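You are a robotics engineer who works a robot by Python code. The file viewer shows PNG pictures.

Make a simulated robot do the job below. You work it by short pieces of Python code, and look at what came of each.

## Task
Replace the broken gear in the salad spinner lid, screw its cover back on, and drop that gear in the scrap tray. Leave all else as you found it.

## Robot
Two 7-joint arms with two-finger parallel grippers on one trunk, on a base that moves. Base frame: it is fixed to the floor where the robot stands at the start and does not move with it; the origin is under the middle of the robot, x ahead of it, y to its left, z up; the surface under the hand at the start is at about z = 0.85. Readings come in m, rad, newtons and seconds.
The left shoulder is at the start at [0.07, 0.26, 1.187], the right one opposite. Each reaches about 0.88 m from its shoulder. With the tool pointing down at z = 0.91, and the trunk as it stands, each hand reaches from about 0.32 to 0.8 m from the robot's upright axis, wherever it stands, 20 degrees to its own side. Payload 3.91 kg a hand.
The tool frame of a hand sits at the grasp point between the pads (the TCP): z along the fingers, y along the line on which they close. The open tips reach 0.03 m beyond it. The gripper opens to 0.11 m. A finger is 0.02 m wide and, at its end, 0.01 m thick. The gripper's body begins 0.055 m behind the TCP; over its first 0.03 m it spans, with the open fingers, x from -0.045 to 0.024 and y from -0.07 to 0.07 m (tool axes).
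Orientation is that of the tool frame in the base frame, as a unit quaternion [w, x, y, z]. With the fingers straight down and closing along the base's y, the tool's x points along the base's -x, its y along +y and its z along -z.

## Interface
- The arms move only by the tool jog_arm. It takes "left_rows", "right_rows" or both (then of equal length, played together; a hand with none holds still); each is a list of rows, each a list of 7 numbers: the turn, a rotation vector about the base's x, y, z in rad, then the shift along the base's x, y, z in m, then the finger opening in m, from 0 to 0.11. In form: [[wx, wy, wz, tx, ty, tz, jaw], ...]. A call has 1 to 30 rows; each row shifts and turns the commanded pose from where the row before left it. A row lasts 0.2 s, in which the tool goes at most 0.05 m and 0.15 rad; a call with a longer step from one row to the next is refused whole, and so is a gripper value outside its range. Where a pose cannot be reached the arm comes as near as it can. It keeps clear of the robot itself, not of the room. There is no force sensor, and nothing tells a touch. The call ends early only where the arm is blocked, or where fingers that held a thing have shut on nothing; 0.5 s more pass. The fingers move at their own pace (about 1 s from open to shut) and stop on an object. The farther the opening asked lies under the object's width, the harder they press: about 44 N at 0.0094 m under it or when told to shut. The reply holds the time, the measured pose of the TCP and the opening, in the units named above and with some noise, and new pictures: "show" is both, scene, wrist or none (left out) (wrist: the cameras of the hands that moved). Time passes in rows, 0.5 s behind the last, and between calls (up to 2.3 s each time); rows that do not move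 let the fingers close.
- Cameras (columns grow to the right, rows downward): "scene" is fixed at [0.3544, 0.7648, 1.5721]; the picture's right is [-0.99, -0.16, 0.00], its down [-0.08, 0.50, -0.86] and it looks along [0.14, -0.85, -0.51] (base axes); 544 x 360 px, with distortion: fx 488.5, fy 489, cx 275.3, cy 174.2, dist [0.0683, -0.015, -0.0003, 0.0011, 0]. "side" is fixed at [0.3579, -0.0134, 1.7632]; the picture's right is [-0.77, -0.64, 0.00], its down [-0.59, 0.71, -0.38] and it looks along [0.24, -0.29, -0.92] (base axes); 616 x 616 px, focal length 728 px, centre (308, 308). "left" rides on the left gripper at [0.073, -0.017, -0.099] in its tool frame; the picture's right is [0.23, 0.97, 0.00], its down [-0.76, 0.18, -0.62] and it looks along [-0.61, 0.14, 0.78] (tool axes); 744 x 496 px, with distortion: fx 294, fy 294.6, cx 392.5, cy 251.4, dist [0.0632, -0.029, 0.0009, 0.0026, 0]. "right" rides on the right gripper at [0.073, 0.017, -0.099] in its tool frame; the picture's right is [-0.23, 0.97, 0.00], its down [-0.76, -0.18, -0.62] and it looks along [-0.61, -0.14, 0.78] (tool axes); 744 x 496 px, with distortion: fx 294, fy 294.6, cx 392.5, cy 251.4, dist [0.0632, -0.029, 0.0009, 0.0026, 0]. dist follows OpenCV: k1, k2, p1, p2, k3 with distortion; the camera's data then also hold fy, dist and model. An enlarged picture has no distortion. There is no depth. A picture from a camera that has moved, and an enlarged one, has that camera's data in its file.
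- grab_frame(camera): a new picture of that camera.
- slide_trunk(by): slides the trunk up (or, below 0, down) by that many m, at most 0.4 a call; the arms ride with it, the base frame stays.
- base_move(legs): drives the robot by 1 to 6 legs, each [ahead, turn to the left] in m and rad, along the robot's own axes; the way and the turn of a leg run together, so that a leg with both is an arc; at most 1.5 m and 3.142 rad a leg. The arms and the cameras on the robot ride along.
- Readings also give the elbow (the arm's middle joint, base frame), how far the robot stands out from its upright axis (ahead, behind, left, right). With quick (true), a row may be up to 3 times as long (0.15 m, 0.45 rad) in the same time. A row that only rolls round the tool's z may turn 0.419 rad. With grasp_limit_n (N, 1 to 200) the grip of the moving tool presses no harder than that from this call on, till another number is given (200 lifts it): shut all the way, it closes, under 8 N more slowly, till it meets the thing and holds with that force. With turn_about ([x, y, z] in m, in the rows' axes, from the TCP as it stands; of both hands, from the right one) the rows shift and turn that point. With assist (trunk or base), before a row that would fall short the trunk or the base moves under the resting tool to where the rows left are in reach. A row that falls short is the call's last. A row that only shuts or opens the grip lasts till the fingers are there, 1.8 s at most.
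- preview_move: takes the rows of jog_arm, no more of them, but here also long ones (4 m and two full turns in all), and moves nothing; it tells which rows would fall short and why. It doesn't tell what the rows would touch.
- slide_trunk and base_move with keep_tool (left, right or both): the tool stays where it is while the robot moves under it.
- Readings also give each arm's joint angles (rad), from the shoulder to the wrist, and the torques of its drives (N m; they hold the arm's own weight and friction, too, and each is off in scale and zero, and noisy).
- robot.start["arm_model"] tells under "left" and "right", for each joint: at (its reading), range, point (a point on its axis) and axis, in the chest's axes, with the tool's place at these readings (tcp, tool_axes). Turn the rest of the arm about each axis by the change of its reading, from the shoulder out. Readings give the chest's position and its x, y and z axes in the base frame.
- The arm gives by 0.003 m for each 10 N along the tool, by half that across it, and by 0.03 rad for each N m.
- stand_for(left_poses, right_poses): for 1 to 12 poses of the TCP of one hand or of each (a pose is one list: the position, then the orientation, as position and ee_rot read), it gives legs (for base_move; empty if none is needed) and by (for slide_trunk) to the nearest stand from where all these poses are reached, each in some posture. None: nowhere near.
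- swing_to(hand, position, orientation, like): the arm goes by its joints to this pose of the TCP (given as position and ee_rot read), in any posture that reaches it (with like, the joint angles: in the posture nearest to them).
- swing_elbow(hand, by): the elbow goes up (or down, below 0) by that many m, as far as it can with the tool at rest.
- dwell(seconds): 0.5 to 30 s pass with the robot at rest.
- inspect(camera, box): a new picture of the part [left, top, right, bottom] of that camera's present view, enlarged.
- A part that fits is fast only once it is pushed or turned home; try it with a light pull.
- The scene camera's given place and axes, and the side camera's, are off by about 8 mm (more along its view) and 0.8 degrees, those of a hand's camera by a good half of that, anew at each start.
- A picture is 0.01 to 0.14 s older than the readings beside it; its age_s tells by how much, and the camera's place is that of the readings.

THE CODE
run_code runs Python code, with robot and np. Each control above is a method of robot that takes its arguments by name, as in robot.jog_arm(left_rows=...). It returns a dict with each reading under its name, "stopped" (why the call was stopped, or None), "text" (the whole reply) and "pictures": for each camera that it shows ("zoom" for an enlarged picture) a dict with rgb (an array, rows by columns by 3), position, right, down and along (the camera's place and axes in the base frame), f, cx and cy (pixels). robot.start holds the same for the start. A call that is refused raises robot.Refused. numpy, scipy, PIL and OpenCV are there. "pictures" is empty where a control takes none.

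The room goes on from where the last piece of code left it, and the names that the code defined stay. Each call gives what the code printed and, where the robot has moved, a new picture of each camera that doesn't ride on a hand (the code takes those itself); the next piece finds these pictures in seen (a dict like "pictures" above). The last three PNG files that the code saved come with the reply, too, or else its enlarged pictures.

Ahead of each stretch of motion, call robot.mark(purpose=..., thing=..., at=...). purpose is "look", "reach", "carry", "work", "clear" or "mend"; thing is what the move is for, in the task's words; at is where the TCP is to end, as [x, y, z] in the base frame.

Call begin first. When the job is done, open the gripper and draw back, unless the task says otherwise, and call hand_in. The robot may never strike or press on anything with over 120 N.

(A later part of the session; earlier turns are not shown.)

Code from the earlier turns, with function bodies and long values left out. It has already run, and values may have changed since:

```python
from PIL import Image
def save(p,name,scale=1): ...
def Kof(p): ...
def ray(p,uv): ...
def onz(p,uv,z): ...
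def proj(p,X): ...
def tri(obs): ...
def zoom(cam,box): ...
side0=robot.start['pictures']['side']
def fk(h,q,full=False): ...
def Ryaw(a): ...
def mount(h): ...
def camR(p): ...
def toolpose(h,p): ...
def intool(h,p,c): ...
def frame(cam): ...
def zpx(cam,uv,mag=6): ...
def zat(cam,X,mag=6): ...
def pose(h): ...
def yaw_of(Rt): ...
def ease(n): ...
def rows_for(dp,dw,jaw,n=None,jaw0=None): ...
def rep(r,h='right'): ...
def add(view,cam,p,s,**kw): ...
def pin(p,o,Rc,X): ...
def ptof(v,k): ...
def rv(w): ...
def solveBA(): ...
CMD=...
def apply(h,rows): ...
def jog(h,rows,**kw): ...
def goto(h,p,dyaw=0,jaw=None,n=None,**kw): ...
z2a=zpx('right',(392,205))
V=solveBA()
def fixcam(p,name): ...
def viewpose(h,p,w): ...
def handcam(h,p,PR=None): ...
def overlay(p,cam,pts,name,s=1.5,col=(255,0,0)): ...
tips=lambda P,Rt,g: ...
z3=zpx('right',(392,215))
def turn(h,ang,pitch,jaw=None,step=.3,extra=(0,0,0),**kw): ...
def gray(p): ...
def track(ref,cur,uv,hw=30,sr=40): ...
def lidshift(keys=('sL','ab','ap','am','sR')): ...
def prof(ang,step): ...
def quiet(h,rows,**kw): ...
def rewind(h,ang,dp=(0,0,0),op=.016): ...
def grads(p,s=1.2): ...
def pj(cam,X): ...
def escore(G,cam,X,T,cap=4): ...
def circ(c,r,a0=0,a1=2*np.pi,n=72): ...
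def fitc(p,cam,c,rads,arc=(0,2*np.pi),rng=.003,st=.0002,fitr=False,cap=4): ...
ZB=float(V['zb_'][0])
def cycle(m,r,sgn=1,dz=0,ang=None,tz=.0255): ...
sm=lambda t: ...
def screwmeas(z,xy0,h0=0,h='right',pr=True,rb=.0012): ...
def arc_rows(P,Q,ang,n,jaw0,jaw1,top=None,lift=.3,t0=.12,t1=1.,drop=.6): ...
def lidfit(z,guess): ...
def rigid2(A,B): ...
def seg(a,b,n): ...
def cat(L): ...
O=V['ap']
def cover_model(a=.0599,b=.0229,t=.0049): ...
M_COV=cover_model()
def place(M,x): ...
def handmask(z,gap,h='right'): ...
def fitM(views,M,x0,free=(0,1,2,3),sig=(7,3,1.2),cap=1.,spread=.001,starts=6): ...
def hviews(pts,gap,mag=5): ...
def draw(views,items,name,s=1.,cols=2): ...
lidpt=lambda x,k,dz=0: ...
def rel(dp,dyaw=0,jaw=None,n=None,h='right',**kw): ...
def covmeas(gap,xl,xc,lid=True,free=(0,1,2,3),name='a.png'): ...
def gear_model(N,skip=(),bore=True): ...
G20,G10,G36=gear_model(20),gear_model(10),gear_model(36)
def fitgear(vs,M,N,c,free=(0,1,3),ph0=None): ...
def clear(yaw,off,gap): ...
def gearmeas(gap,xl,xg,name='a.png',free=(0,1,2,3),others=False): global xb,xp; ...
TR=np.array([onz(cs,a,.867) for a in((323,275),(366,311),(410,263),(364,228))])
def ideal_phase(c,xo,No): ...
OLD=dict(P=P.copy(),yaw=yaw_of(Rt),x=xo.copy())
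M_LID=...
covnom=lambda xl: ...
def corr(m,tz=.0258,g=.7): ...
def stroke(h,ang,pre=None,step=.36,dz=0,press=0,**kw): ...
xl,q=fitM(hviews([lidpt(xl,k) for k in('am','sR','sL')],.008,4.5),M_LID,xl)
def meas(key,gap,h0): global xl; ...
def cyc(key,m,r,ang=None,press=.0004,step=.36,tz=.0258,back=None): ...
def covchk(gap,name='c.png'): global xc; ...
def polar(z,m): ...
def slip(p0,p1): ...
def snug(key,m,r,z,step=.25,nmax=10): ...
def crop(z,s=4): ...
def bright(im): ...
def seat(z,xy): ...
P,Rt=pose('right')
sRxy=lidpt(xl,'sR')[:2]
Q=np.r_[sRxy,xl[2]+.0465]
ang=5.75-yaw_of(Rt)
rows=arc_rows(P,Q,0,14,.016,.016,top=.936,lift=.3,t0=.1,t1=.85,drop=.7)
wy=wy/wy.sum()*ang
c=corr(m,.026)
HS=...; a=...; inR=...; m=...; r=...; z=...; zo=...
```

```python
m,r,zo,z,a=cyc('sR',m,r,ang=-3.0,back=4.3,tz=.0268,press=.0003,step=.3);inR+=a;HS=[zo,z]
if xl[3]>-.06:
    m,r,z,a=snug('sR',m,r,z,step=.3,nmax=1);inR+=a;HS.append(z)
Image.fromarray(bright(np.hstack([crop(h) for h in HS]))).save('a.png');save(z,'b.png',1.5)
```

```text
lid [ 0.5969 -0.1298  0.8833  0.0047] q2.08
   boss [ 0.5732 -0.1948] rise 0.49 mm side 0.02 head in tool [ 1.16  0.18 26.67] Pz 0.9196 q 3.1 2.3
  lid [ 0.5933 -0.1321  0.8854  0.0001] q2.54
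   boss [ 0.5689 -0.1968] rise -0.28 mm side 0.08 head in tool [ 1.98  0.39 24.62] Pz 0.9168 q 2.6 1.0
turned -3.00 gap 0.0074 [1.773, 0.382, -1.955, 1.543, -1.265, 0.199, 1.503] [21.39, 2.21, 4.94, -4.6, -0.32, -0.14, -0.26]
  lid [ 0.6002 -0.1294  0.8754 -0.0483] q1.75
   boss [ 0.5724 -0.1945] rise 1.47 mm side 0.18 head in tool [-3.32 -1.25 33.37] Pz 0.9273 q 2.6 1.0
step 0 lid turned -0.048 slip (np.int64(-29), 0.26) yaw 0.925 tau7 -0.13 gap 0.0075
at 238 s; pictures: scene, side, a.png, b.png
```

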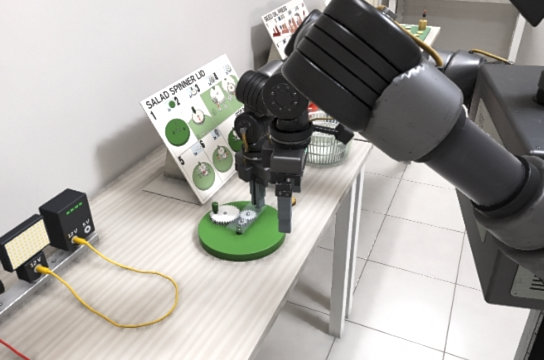

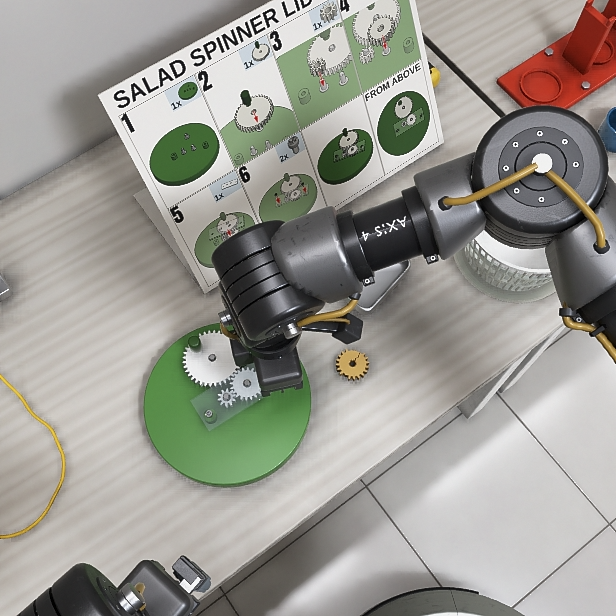

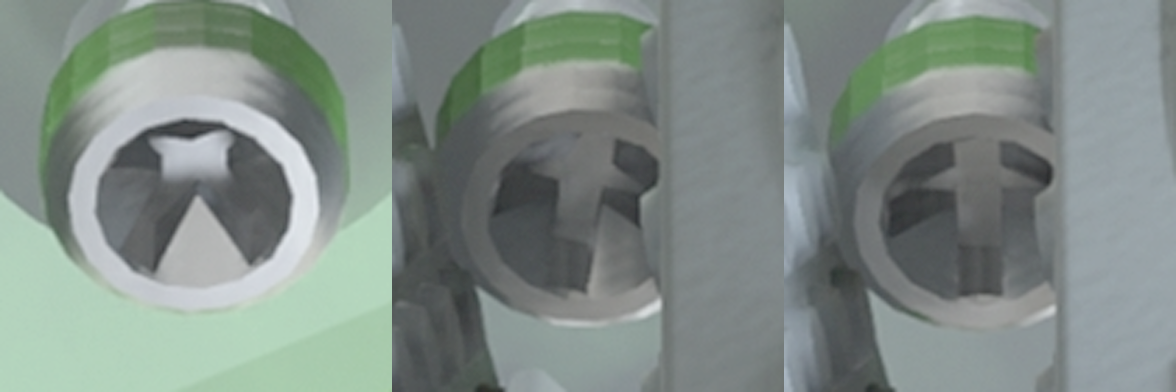

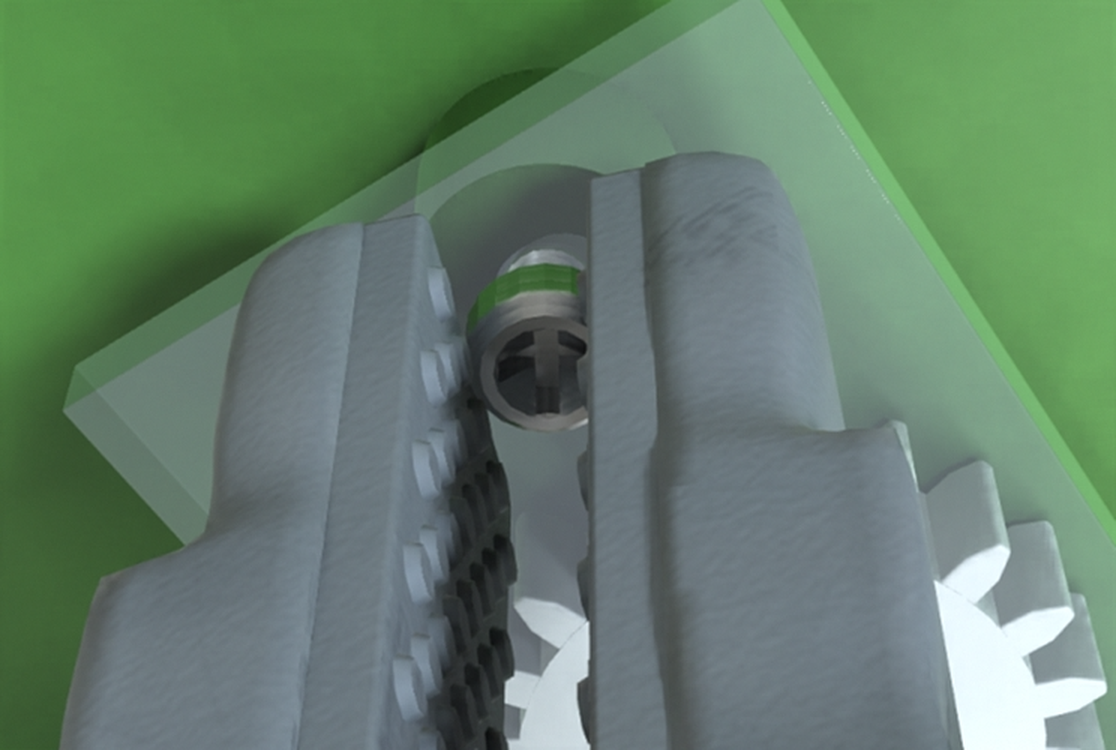

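```python
P,Rt=pose('right')
robot.mark(purpose='clear',thing='right screw of the cover',at=[float(P[0]),float(P[1]),0.932])
r=quiet('right',[[0]*6+[.016]])
zo=zpx('right',(392,215));P,Rt=pose('right');m=screwmeas(zo,P[:2],0);m=seat(zo,m['B'][:2]);save(zo,'a.png',1.5)
assert m['rise']<.0003
zg=zpx('side',(352,365),6);xo2,q=fitgear([(zg,fixcam(zg,'side'),None)],G20,20,np.r_[OLD['x'][:2]+[-.001,0],.8568],ph0=OLD['x'][3]);print(xo2,q)
yo=xo2[3]+np.radians(27);Q=xo2[:3]+Ryaw(yo)@[.0035,.0019,-.023]
robot.mark(purpose='reach',thing='broken gear',at=list(map(float,Q)))
CMD['right']['p']=P.copy()
r=jog('right',arc_rows(P,Q,yo-yaw_of(Rt),12,.016,.056,top=.932,lift=.25,t0=.08,t1=.75,drop=.45))
P,Rt=pose('right');vs=hviews([xo2[:3]],.056,5)
xo3,q=fitgear(vs,G20,20,xo2[:3],free=(0,1,2,3),ph0=xo2[3]);print(xo3,q,'in tool',(Rt.T@(xo3[:3]-P)*1e3).round(2))
draw(vs,[(G20,xo3)],'b.png',1.5)
zs=zpx('side',(237,378),5.5);save(zs,'c.png',2)
```

```text
boss [ 0.5691 -0.1971] rise 0.12 mm side -0.02 head in tool [ 0.59  0.44 26.29] Pz 0.9188 q 3.0 1.9
z off -0.00010534919397009457
   boss [ 0.5691 -0.197 ] rise 0.14 mm side -0.01 head in tool [ 0.53  0.42 26.38] Pz 0.9189 q 3.0 1.9
[ 0.5074 -0.2724  0.8568  0.1481  0.      0.    ] 2.5047310443606974
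right t 241.1 stop None P [ 0.5041 -0.2713  0.8882] yaw 0.6247 z [ 0.0005  0.0103 -0.9999] gap 0.0546 read [0.5054, -0.2704, 0.8887]
   q [1.759, 0.634, -2.009, 1.85, -1.208, 0.063, 2.14] tau [10.73, -2.12, 1.96, -0.82, 0.41, 0.11, -0.13] chest [-0.0025, -0.0001, 1.1868]
   cmd [ 0.5035 -0.2729  0.8798] yaw 0.6266
[ 0.5107 -0.2697  0.8569  0.0792  0.      0.    ] 0.23869049997754288 in tool [-6.13 -2.87 31.31]
at 241 s; pictures: scene, side, a.png, b.png, c.png
```

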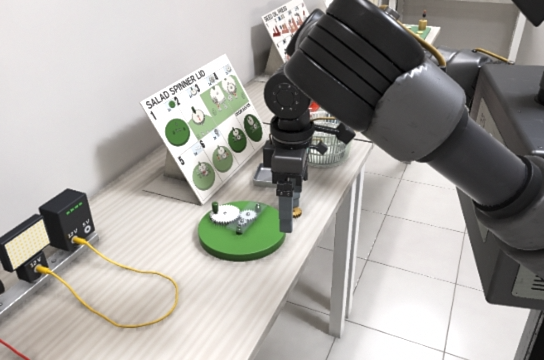

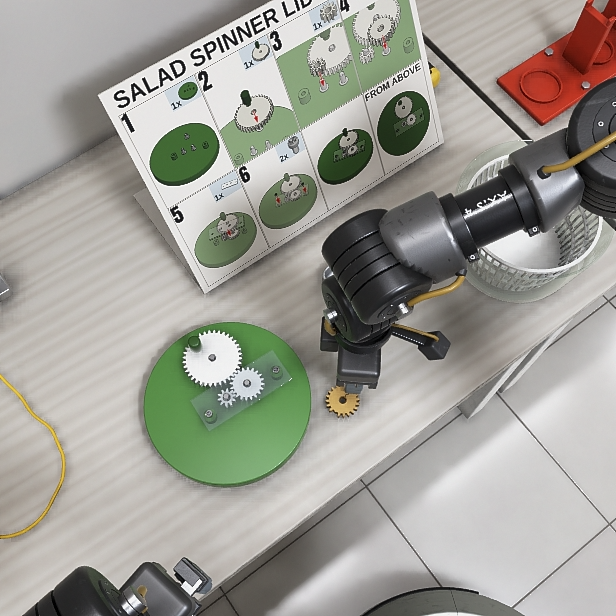

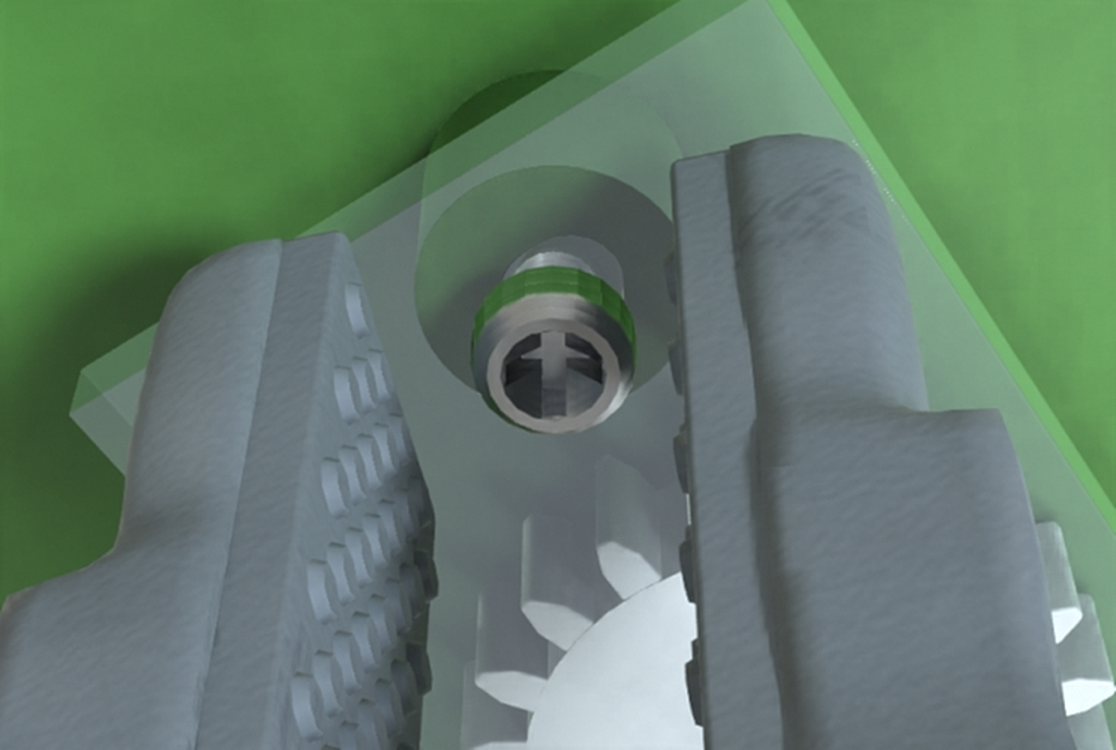

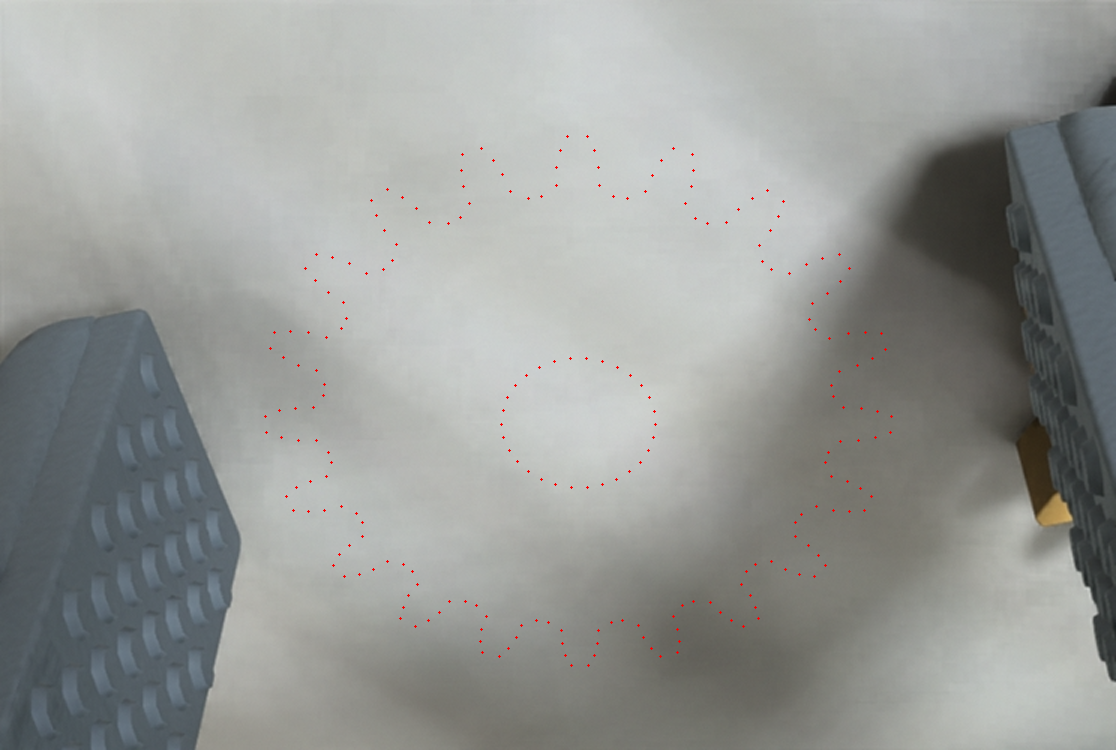

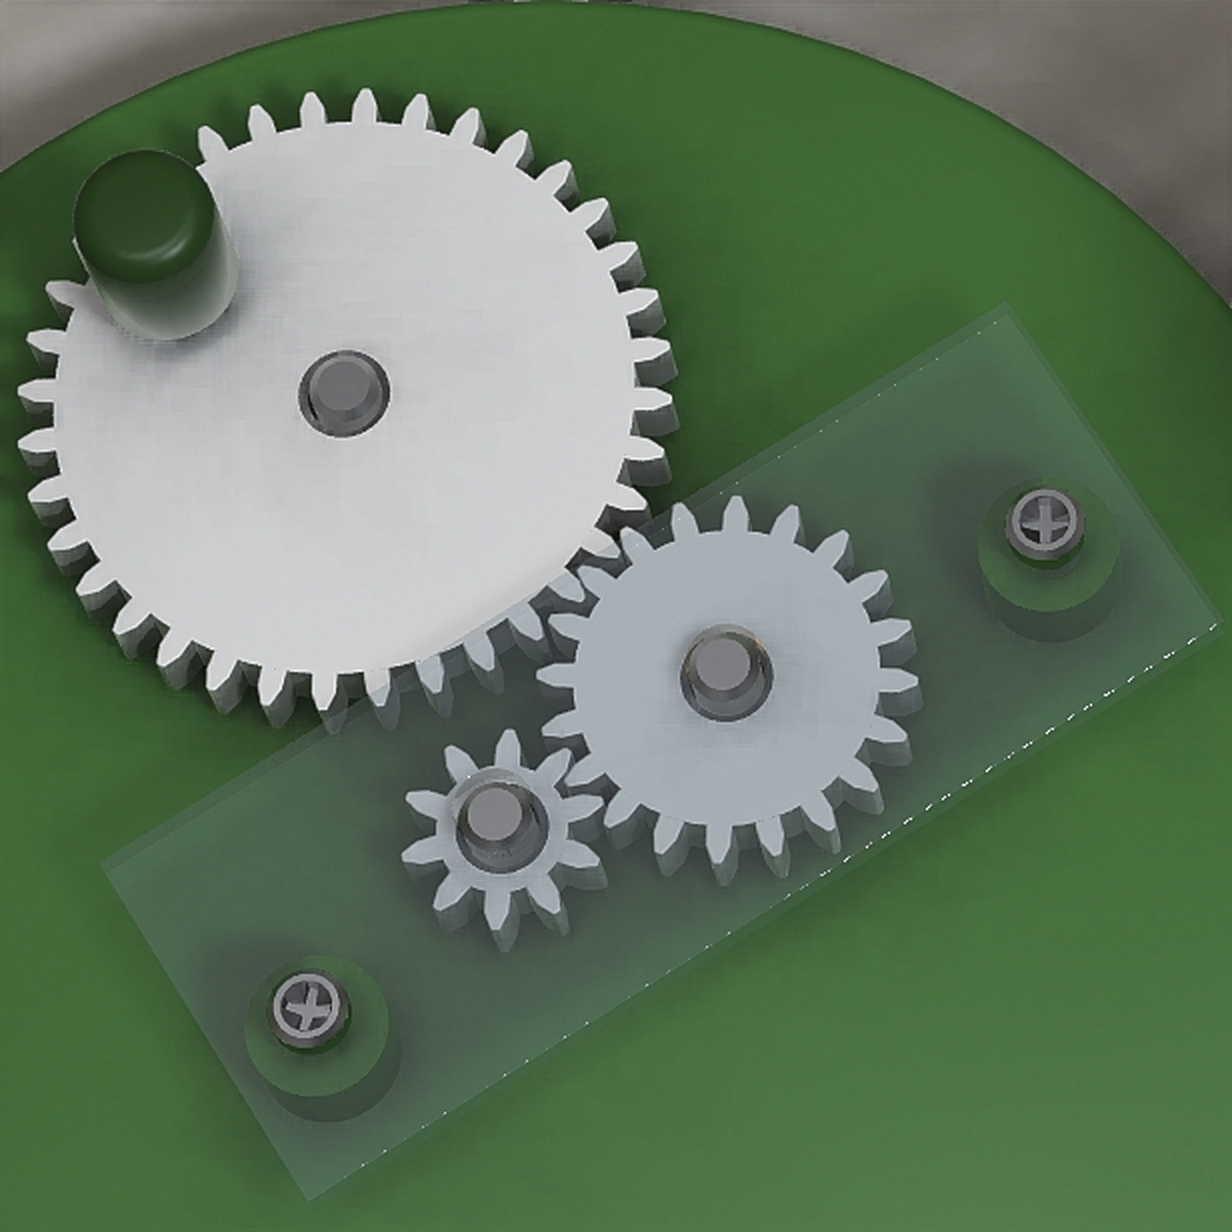

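```python
print(r['text'])
zg=zpx('side',(343,398),6);cg=fixcam(zg,'side');X=onz(fixcam(side0,'side'),(343,401),.8568)
xo4,q=fitgear([(zg,cg,None)],G20,20,X);print(X,xo4,q,np.degrees(xo4[3])%18,'in tool',Rt.T@(xo4[:3]-P))
draw([(zg,cg,None)],[(G20,xo4)],'a.png',1.6)
save(zat('left',xo4[:3],5),'b.png',1.5)
```

```text
time: 241.1
left_position: [0.4453, 0.0927, 1.1181]
left_ee_rot: [0.001, 0.0, 1.0, 0.0]
left_finger_gap: 0.11
left_joint angles: [2.286, 0.241, -1.885, 1.937, -1.19, 0.6, -3.009]
left_joint torques: [11.45, -1.7, 6.53, -1.92, 0.05, -0.03, -0.16]
left_elbow: [0.3605, 0.3233, 1.4242]
right_position: [0.5054, -0.2704, 0.8887]
right_ee_rot: [0.001, -0.307, 0.952, 0.005]
right_finger_gap: 0.0546
right_joint angles: [1.759, 0.634, -2.009, 1.85, -1.208, 0.063, 2.14]
right_joint torques: [10.73, -2.12, 1.96, -0.82, 0.41, 0.11, -0.13]
right_elbow: [0.3892, -0.4626, 1.2334]
right joints allow a turn about the tool's z of: [0.873, -5.236]
trunk travel left (down, up): [-0.697, 0.243]
robot x, y, heading: [-0.0013, 0.0007, 0.001]
stands out: [0.557, 0.284, 0.388, 0.538]
chest position: [-0.0025, -0.0001, 1.1868]
chest axes: [[1.0, -0.0003, 0.0018], [0.0003, 1.0, -0.0003], [-0.0018, 0.0003, 1.0]]
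[ 0.4852 -0.2253  0.8568] [ 0.4864 -0.2262  0.8568  0.1227  0.      0.    ] 2.2614499724975343 7.031939723247305 in tool [-0.0118  0.0467  0.0319]
at 241 s; pictures: a.png, b.png
```

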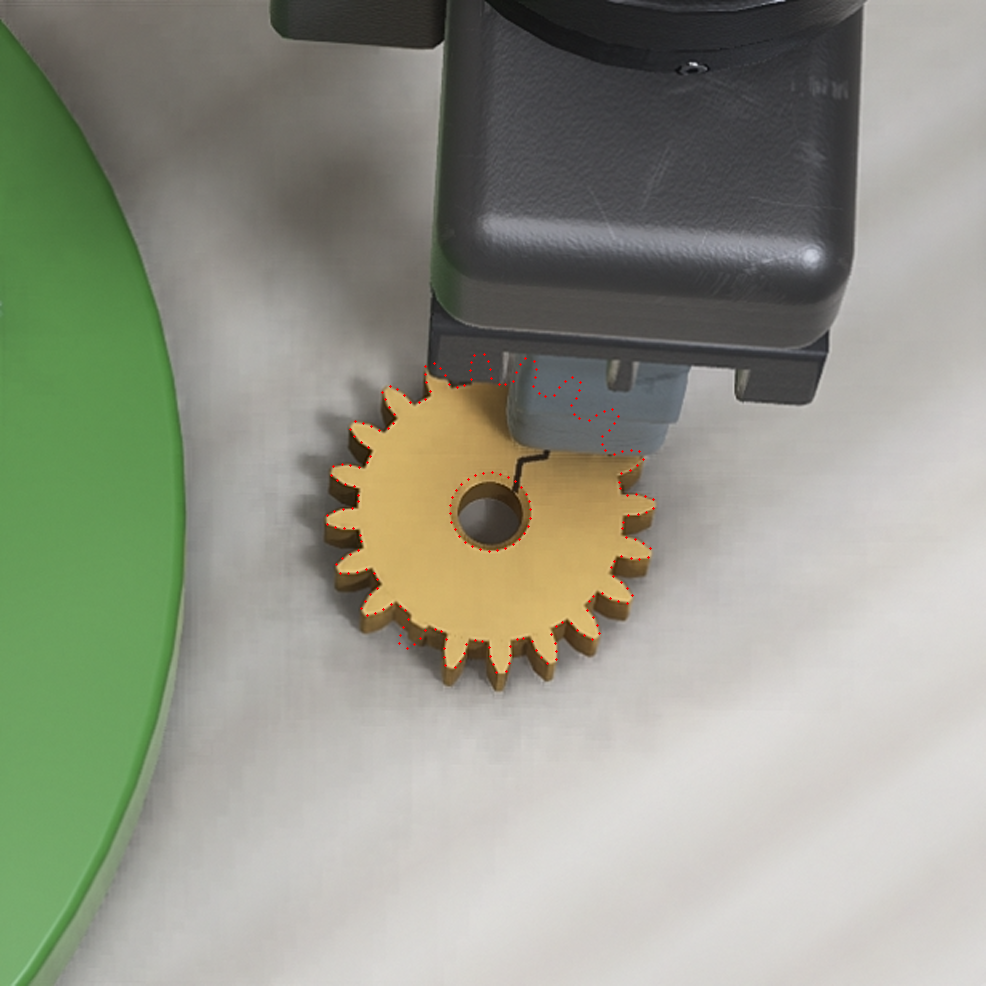

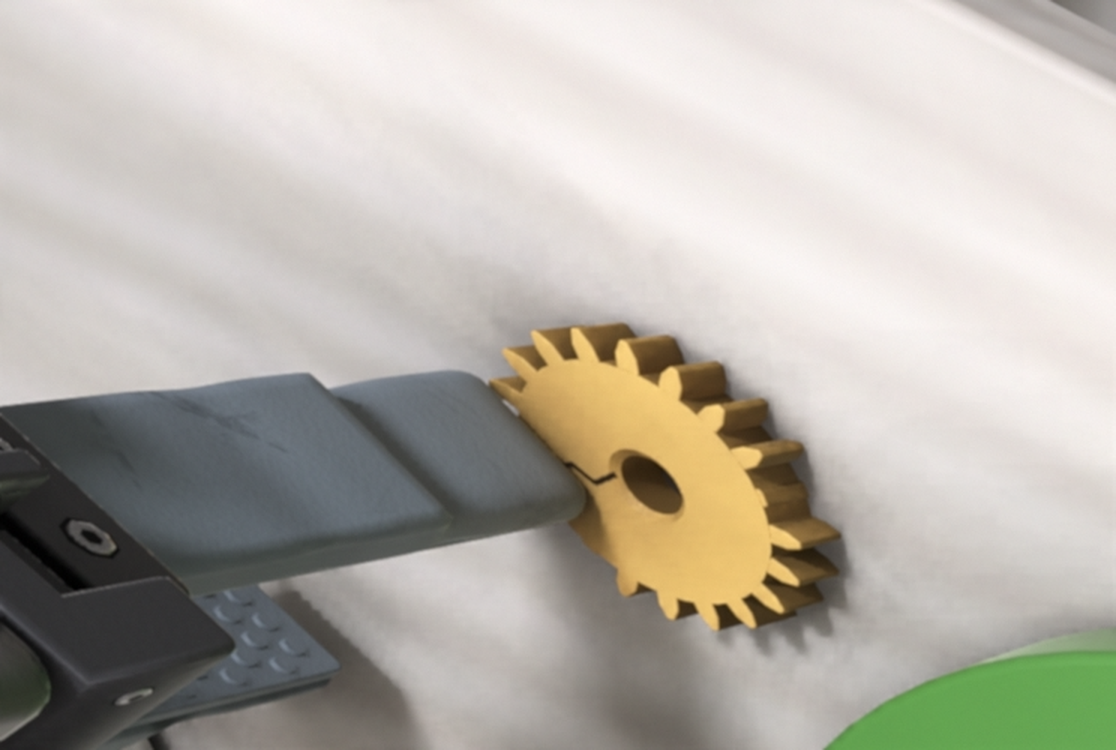

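```python
yo=xo4[3]+np.radians(27);Qg=xo4[:3]+Ryaw(yo)@[.0035,.0019,-.023]
robot.mark(purpose='mend',thing='broken gear',at=list(map(float,Qg)))
Pc=CMD['right']['p'].copy()
r=jog('right',arc_rows(Pc,np.r_[Qg[:2],.896],yo-.6266,8,.058,.058,top=.898,lift=.4,t0=.3,t1=1,drop=.7))
P,Rt=pose('right');vs=hviews([xo4[:3]],.058,5)
xo5,q=fitgear(vs,G20,20,xo4[:3],free=(0,1,2,3),ph0=xo4[3]);print(xo5,q,'in tool',(Rt.T@(xo5[:3]-P)*1e3).round(2))
draw(vs,[(G20,xo5)],'a.png',1.5)
```

```text
right t 243.0 stop None P [ 0.4832 -0.2244  0.8974] yaw 0.5826 z [-0.0026 -0.0012 -1.    ] gap 0.0578 read [0.4837, -0.2256, 0.8971]
   q [1.768, 0.546, -1.977, 1.95, -1.23, 0.047, 2.367] tau [19.04, -0.51, 5.21, -2.72, -0.19, -0.09, -0.14] chest [0.0006, -0.0008, 1.1868]
   cmd [ 0.4824 -0.2266  0.896 ] yaw 0.5940
[ 0.4857 -0.2212  0.8588  0.4258  0.      0.    ] 2.140686724143151 in tool [-3.97  1.26 38.62]
at 243 s; pictures: scene, side, a.png
```

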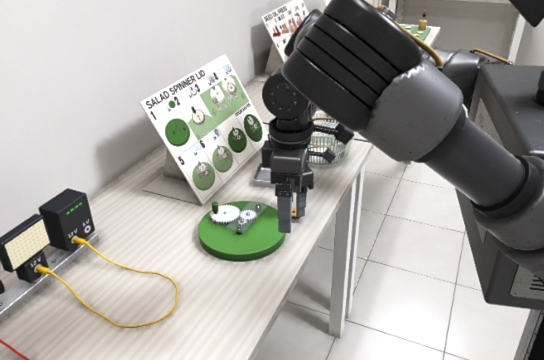

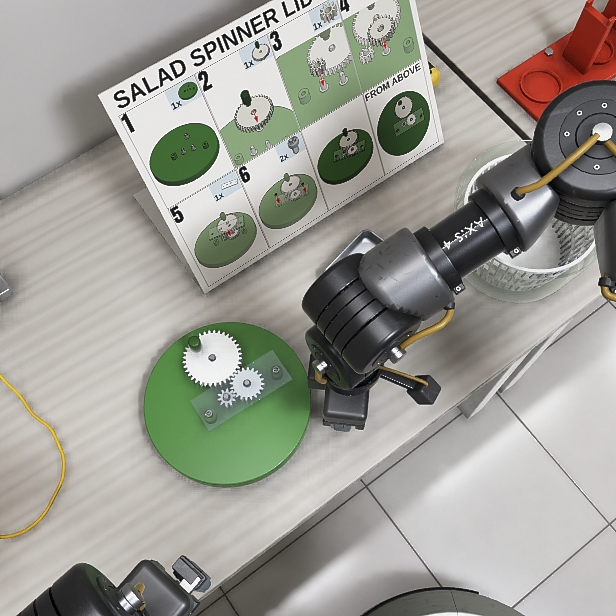

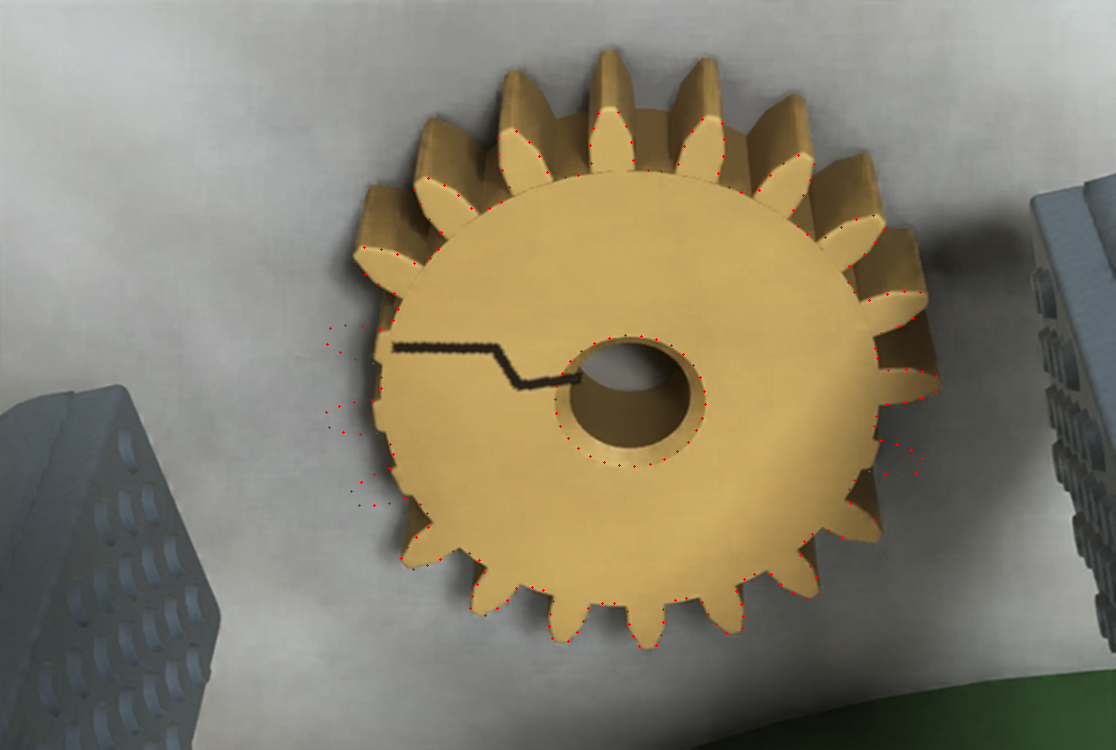

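```python
e=Rt.T@(xo5[:3]-P)-[-.0035,-.0016,.0232]
robot.mark(purpose='reach',thing='broken gear',at=list(map(float,P+Rt@e)))
r=rel(Rt@e,n=4)
P,Rt=pose('right');vs=hviews([xo5[:3]],.058,5)
xo6,q=fitgear(vs,G20,20,xo5[:3],free=(0,1,2,3),ph0=xo5[3]);iT=Rt.T@(xo6[:3]-P);print(xo6,q,iT*1e3)
assert q>1.5 and abs(iT[1])<.005 and iT[2]<.026
r=jog('right',[[0]*6+[0.]],grasp_limit_n=15)
assert .036<r['right_finger_gap']<.045
Q=np.r_[TR.mean(0)[:2],.887]+Ryaw(.15)@[.002,0,0]
robot.mark(purpose='carry',thing='broken gear',at=list(map(float,Q)))
P,Rt=pose('right');CMD['right']['p']=P.copy()
r=jog('right',arc_rows(P,Q+[0,0,.022],.15-yaw_of(Rt),10,0,0,top=.917,lift=.4,t0=.08,t1=1,drop=.7))
save(frame('right'),'a.png',1.5)
```

```text
right t 244.1 stop None P [ 0.4828 -0.2218  0.8809] yaw 0.5818 z [-0.0022 -0.0017 -1.    ] gap 0.0578 read [0.4827, -0.223, 0.8818]
   q [1.733, 0.536, -1.984, 1.937, -1.215, 0.016, 2.363] tau [19.39, -0.16, 5.6, -2.37, -0.14, -0.21, -0.17] chest [0.0007, -0.0008, 1.1868]
   cmd [ 0.4812 -0.224   0.8806] yaw 0.5940
[ 0.4865 -0.2216  0.858   0.426   0.      0.    ] 2.14435548070373 [-3.254  -1.8864 22.8715]
right t 245.9 stop None P [ 0.4831 -0.2223  0.8808] yaw 0.5818 z [-0.0028 -0.0012 -1.    ] gap 0.039 read [0.483, -0.2234, 0.8817]
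   q [1.731, 0.538, -1.983, 1.936, -1.216, 0.017, 2.361] tau [18.83, -0.45, 4.41, -2.06, -0.15, 0.09, -0.28] chest [0.0007, -0.0009, 1.1868]
   cmd [ 0.4812 -0.224   0.8806] yaw 0.5940
right t 248.4 stop None P [ 0.5737 -0.3851  0.9084] yaw 0.1563 z [-0.0008 -0.0025 -1.    ] gap 0.0388 read [0.5737, -0.386, 0.9098]
   q [1.801, 0.712, -2.072, 1.459, -1.244, 0.209, 2.154] tau [19.56, -1.62, 5.89, -4.69, -0.32, 0.0, -0.18] chest [0.0007, -0.0005, 1.1873]
   cmd [ 0.5742 -0.3859  0.909 ] yaw 0.1622
at 248 s; pictures: scene, side, a.png
```

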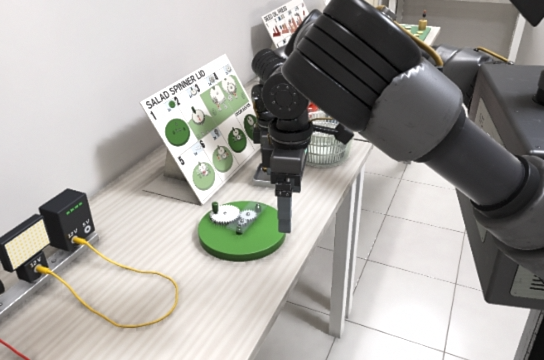

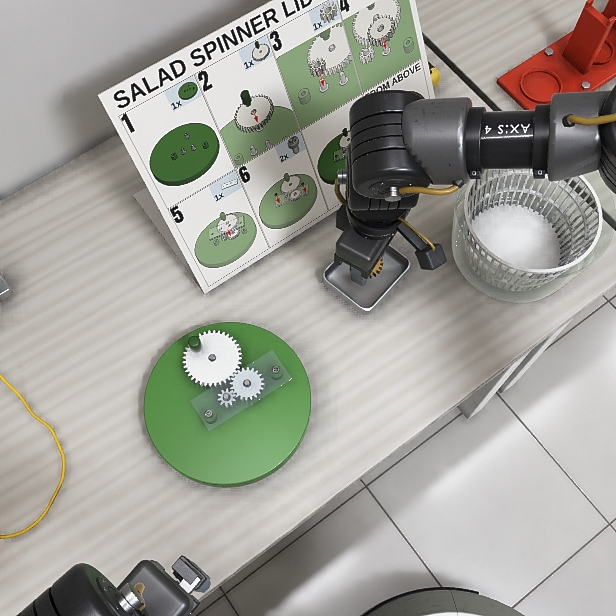

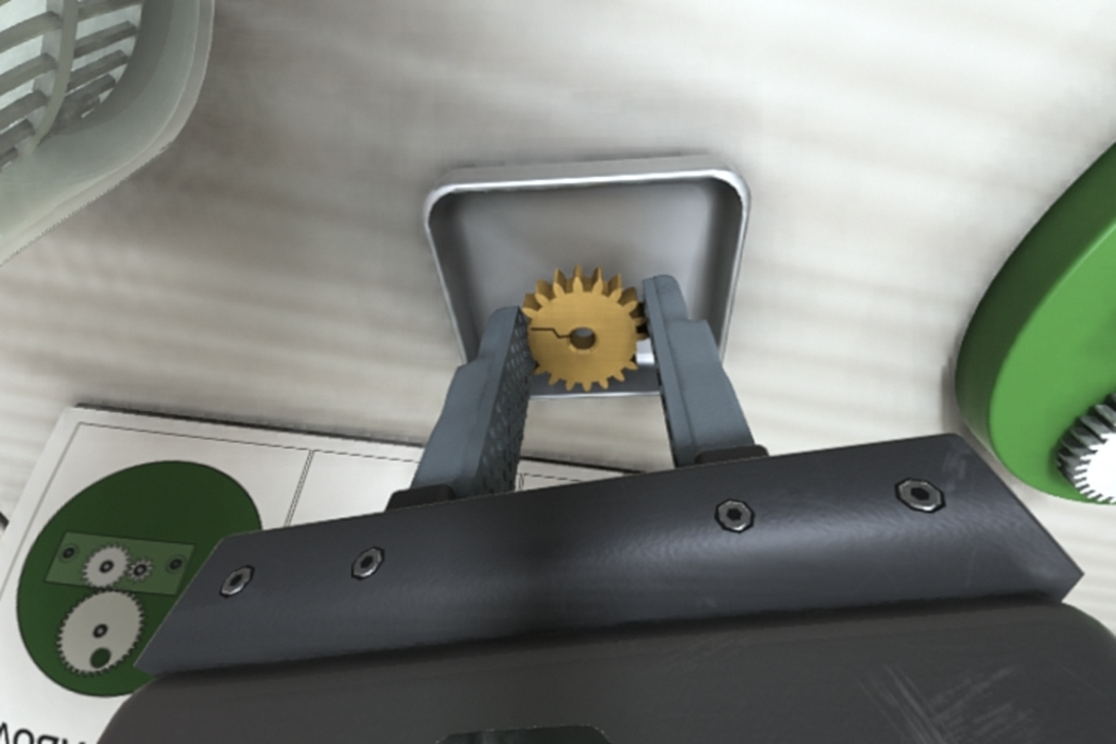

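```python
r=jog('right',rows_for([0,0,-.021],[0,0,0],0,n=3)+[[0]*6+[.054]])
P,Rt=pose('right');CMD['right']['p']=P.copy();Q=np.array([.46,-.33,1.03])
robot.mark(purpose='clear',thing='broken gear',at=list(map(float,Q)))
rows=arc_rows(P,Q,-yaw_of(Rt),10,.054,.054,lift=.75,t0=.2,t1=1)
for w in rows[3:]: w[6]=.11
r=jog('right',rows,grasp_limit_n=200)
save(zat('right',[.576,-.386,.855],4),'a.png',1.5)
zs=zpx('side',(237,378),5.5);save(zs,'b.png',1.6)
zc=zpx('scene',(241,228),5.5);save(zc,'c.png',2.5)
vsd=[(zs,fixcam(zs,'side'),None),(zc,fixcam(zc,'scene'),None)]
xl,q=fitM(vsd,M_LID,np.r_[.595,-.1305,ZB,-.025],sig=(4,2,1));print('lid',xl,q,'start',O)
N=covnom(xl);xc,q=fitM(vsd,M_COV,np.r_[N[:3],N[3]-.024,0,0],free=range(6),sig=(3,1.5,1),cap=.5,spread=.0004);print('cover',(xc[:4]-N)*1e3,xc[4:],q)
xg,q=fitgear(vsd,G20,20,lidpt(xl,'am',-.0015),free=(0,1,2,3));print('gear',(xg[:3]-lidpt(xl,'am'))*1e3,q)
```

```text
right t 249.5 stop None P [ 0.573  -0.3854  0.8879] yaw 0.1557 z [ 0.0008 -0.0024 -1.    ] gap 0.0537 read [0.5749, -0.3856, 0.8885]
   q [1.759, 0.714, -2.07, 1.45, -1.215, 0.182, 2.15] tau [20.22, -0.84, 4.84, -3.42, -0.21, -0.02, -0.22] chest [0.0007, -0.0007, 1.1872]
   cmd [ 0.5742 -0.3859  0.888 ] yaw 0.1622
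right t 251.9 stop None P [ 0.4596 -0.3297  1.0296] yaw 0.0027 z [ 0.0027 -0.0041 -1.    ] gap 0.11 read [0.4612, -0.3313, 1.0313]
   q [2.222, 0.785, -2.15, 2.075, -1.276, 0.34, 2.777] tau [15.64, -6.57, 4.9, -5.51, -0.32, 0.12, -0.19] chest [0.0005, -0.0009, 1.1869]
   cmd [ 0.46 -0.33  1.03] yaw 0.0065
lid [ 0.5951 -0.1299  0.8843 -0.0229] 2.3663701069945593 start [ 0.5966 -0.1293]
cover [ -0.1591  -0.1694   0.007  -23.9511] [-0.0049 -0.0027] 2.863009519495413
gear [ 0.0242 -0.127  -1.6402] 2.979958511169132
at 252 s; pictures: scene, side, a.png, b.png, c.png
```

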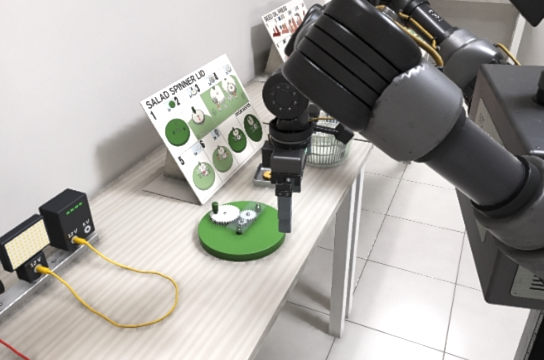

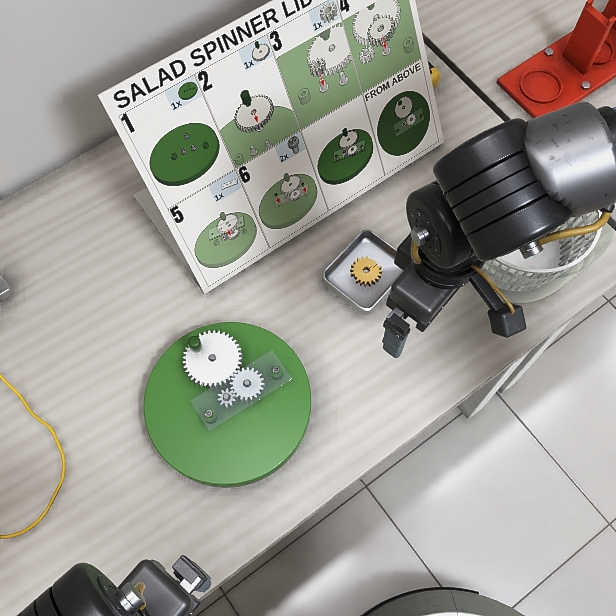

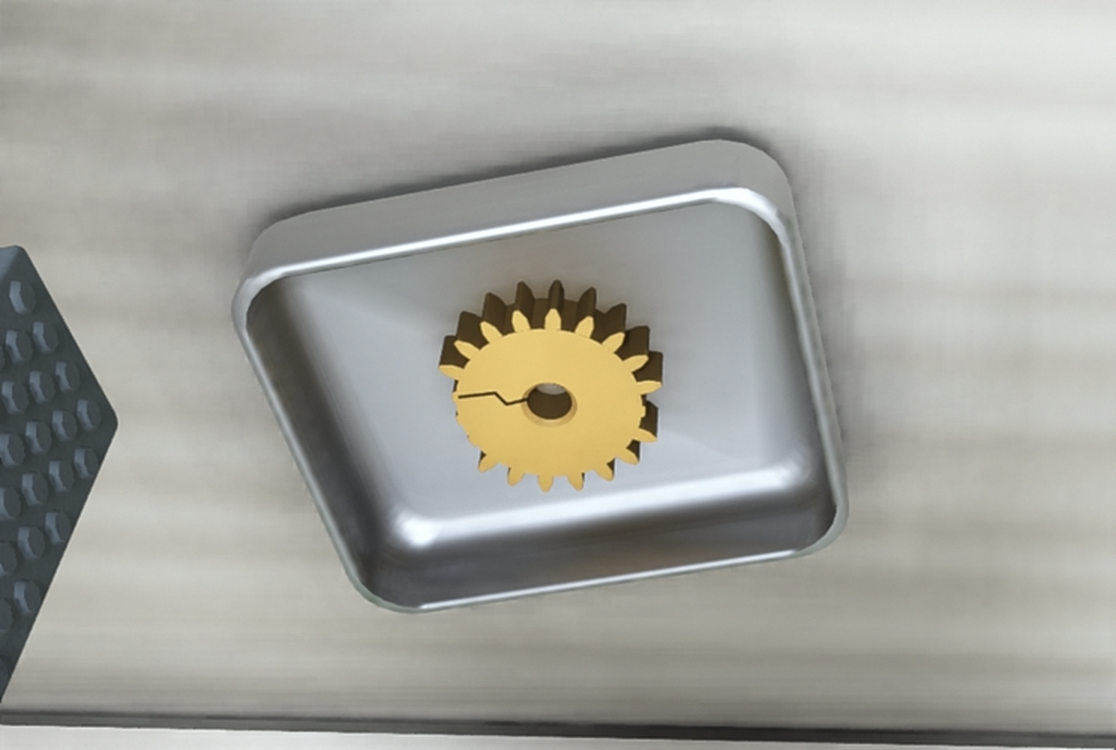

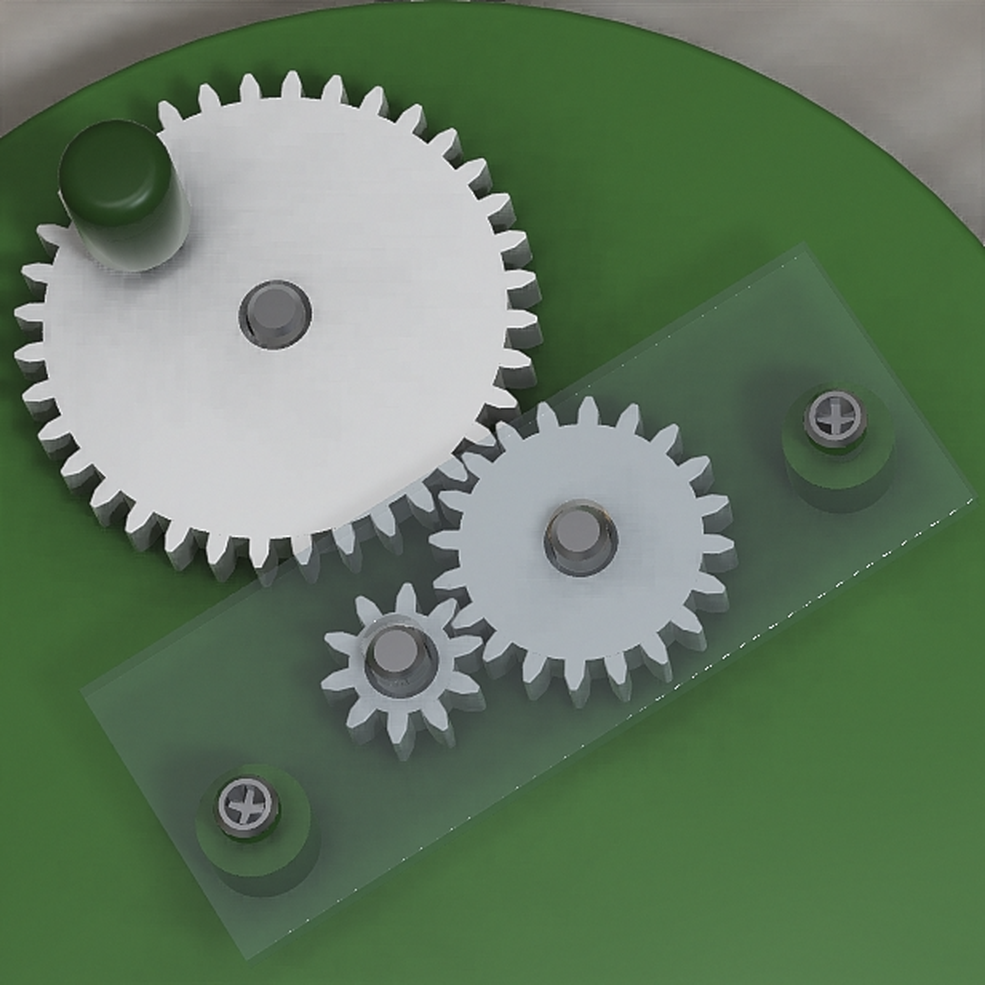

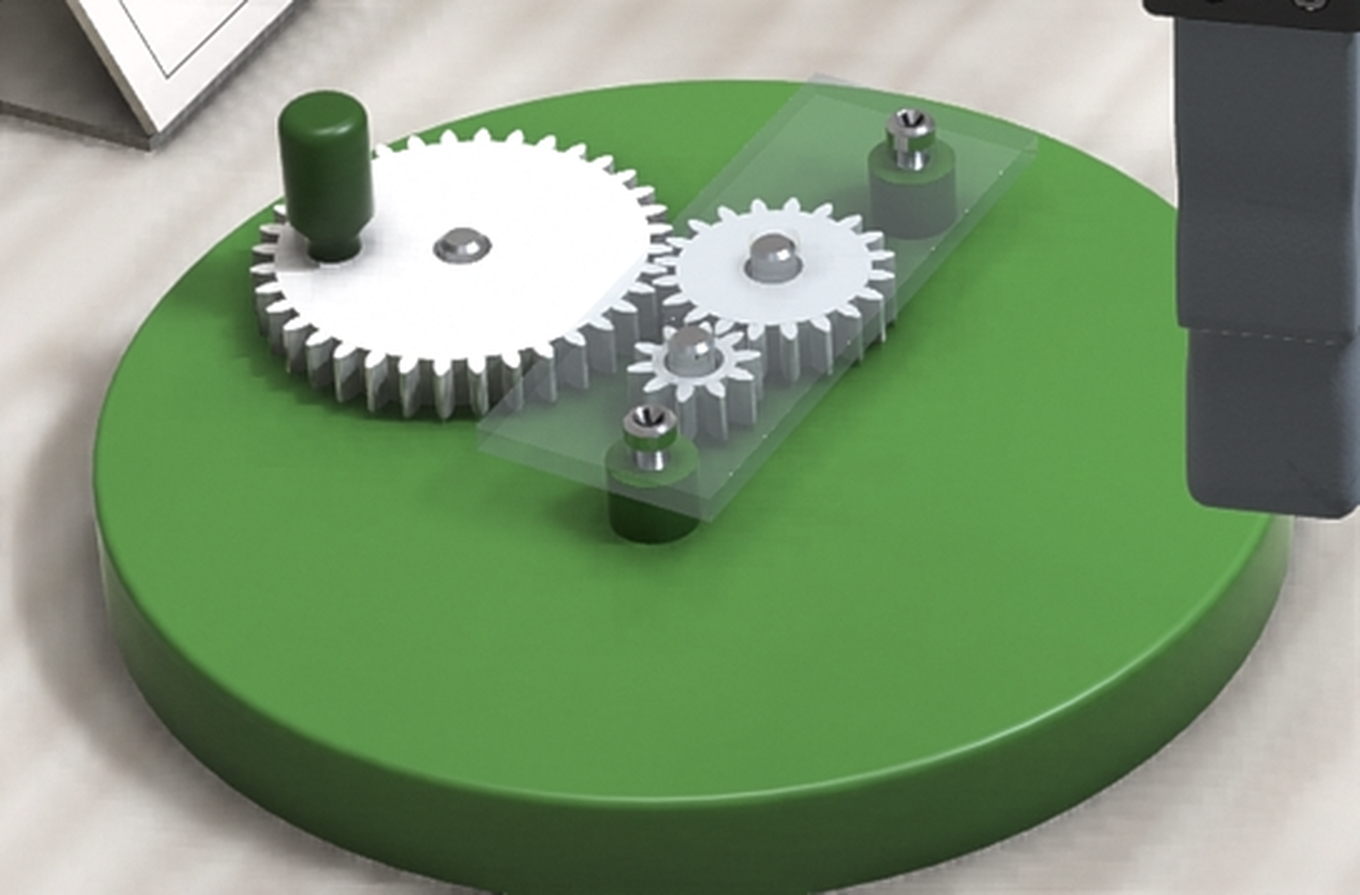

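Request:
hand_in()

```text
Handed in.
```

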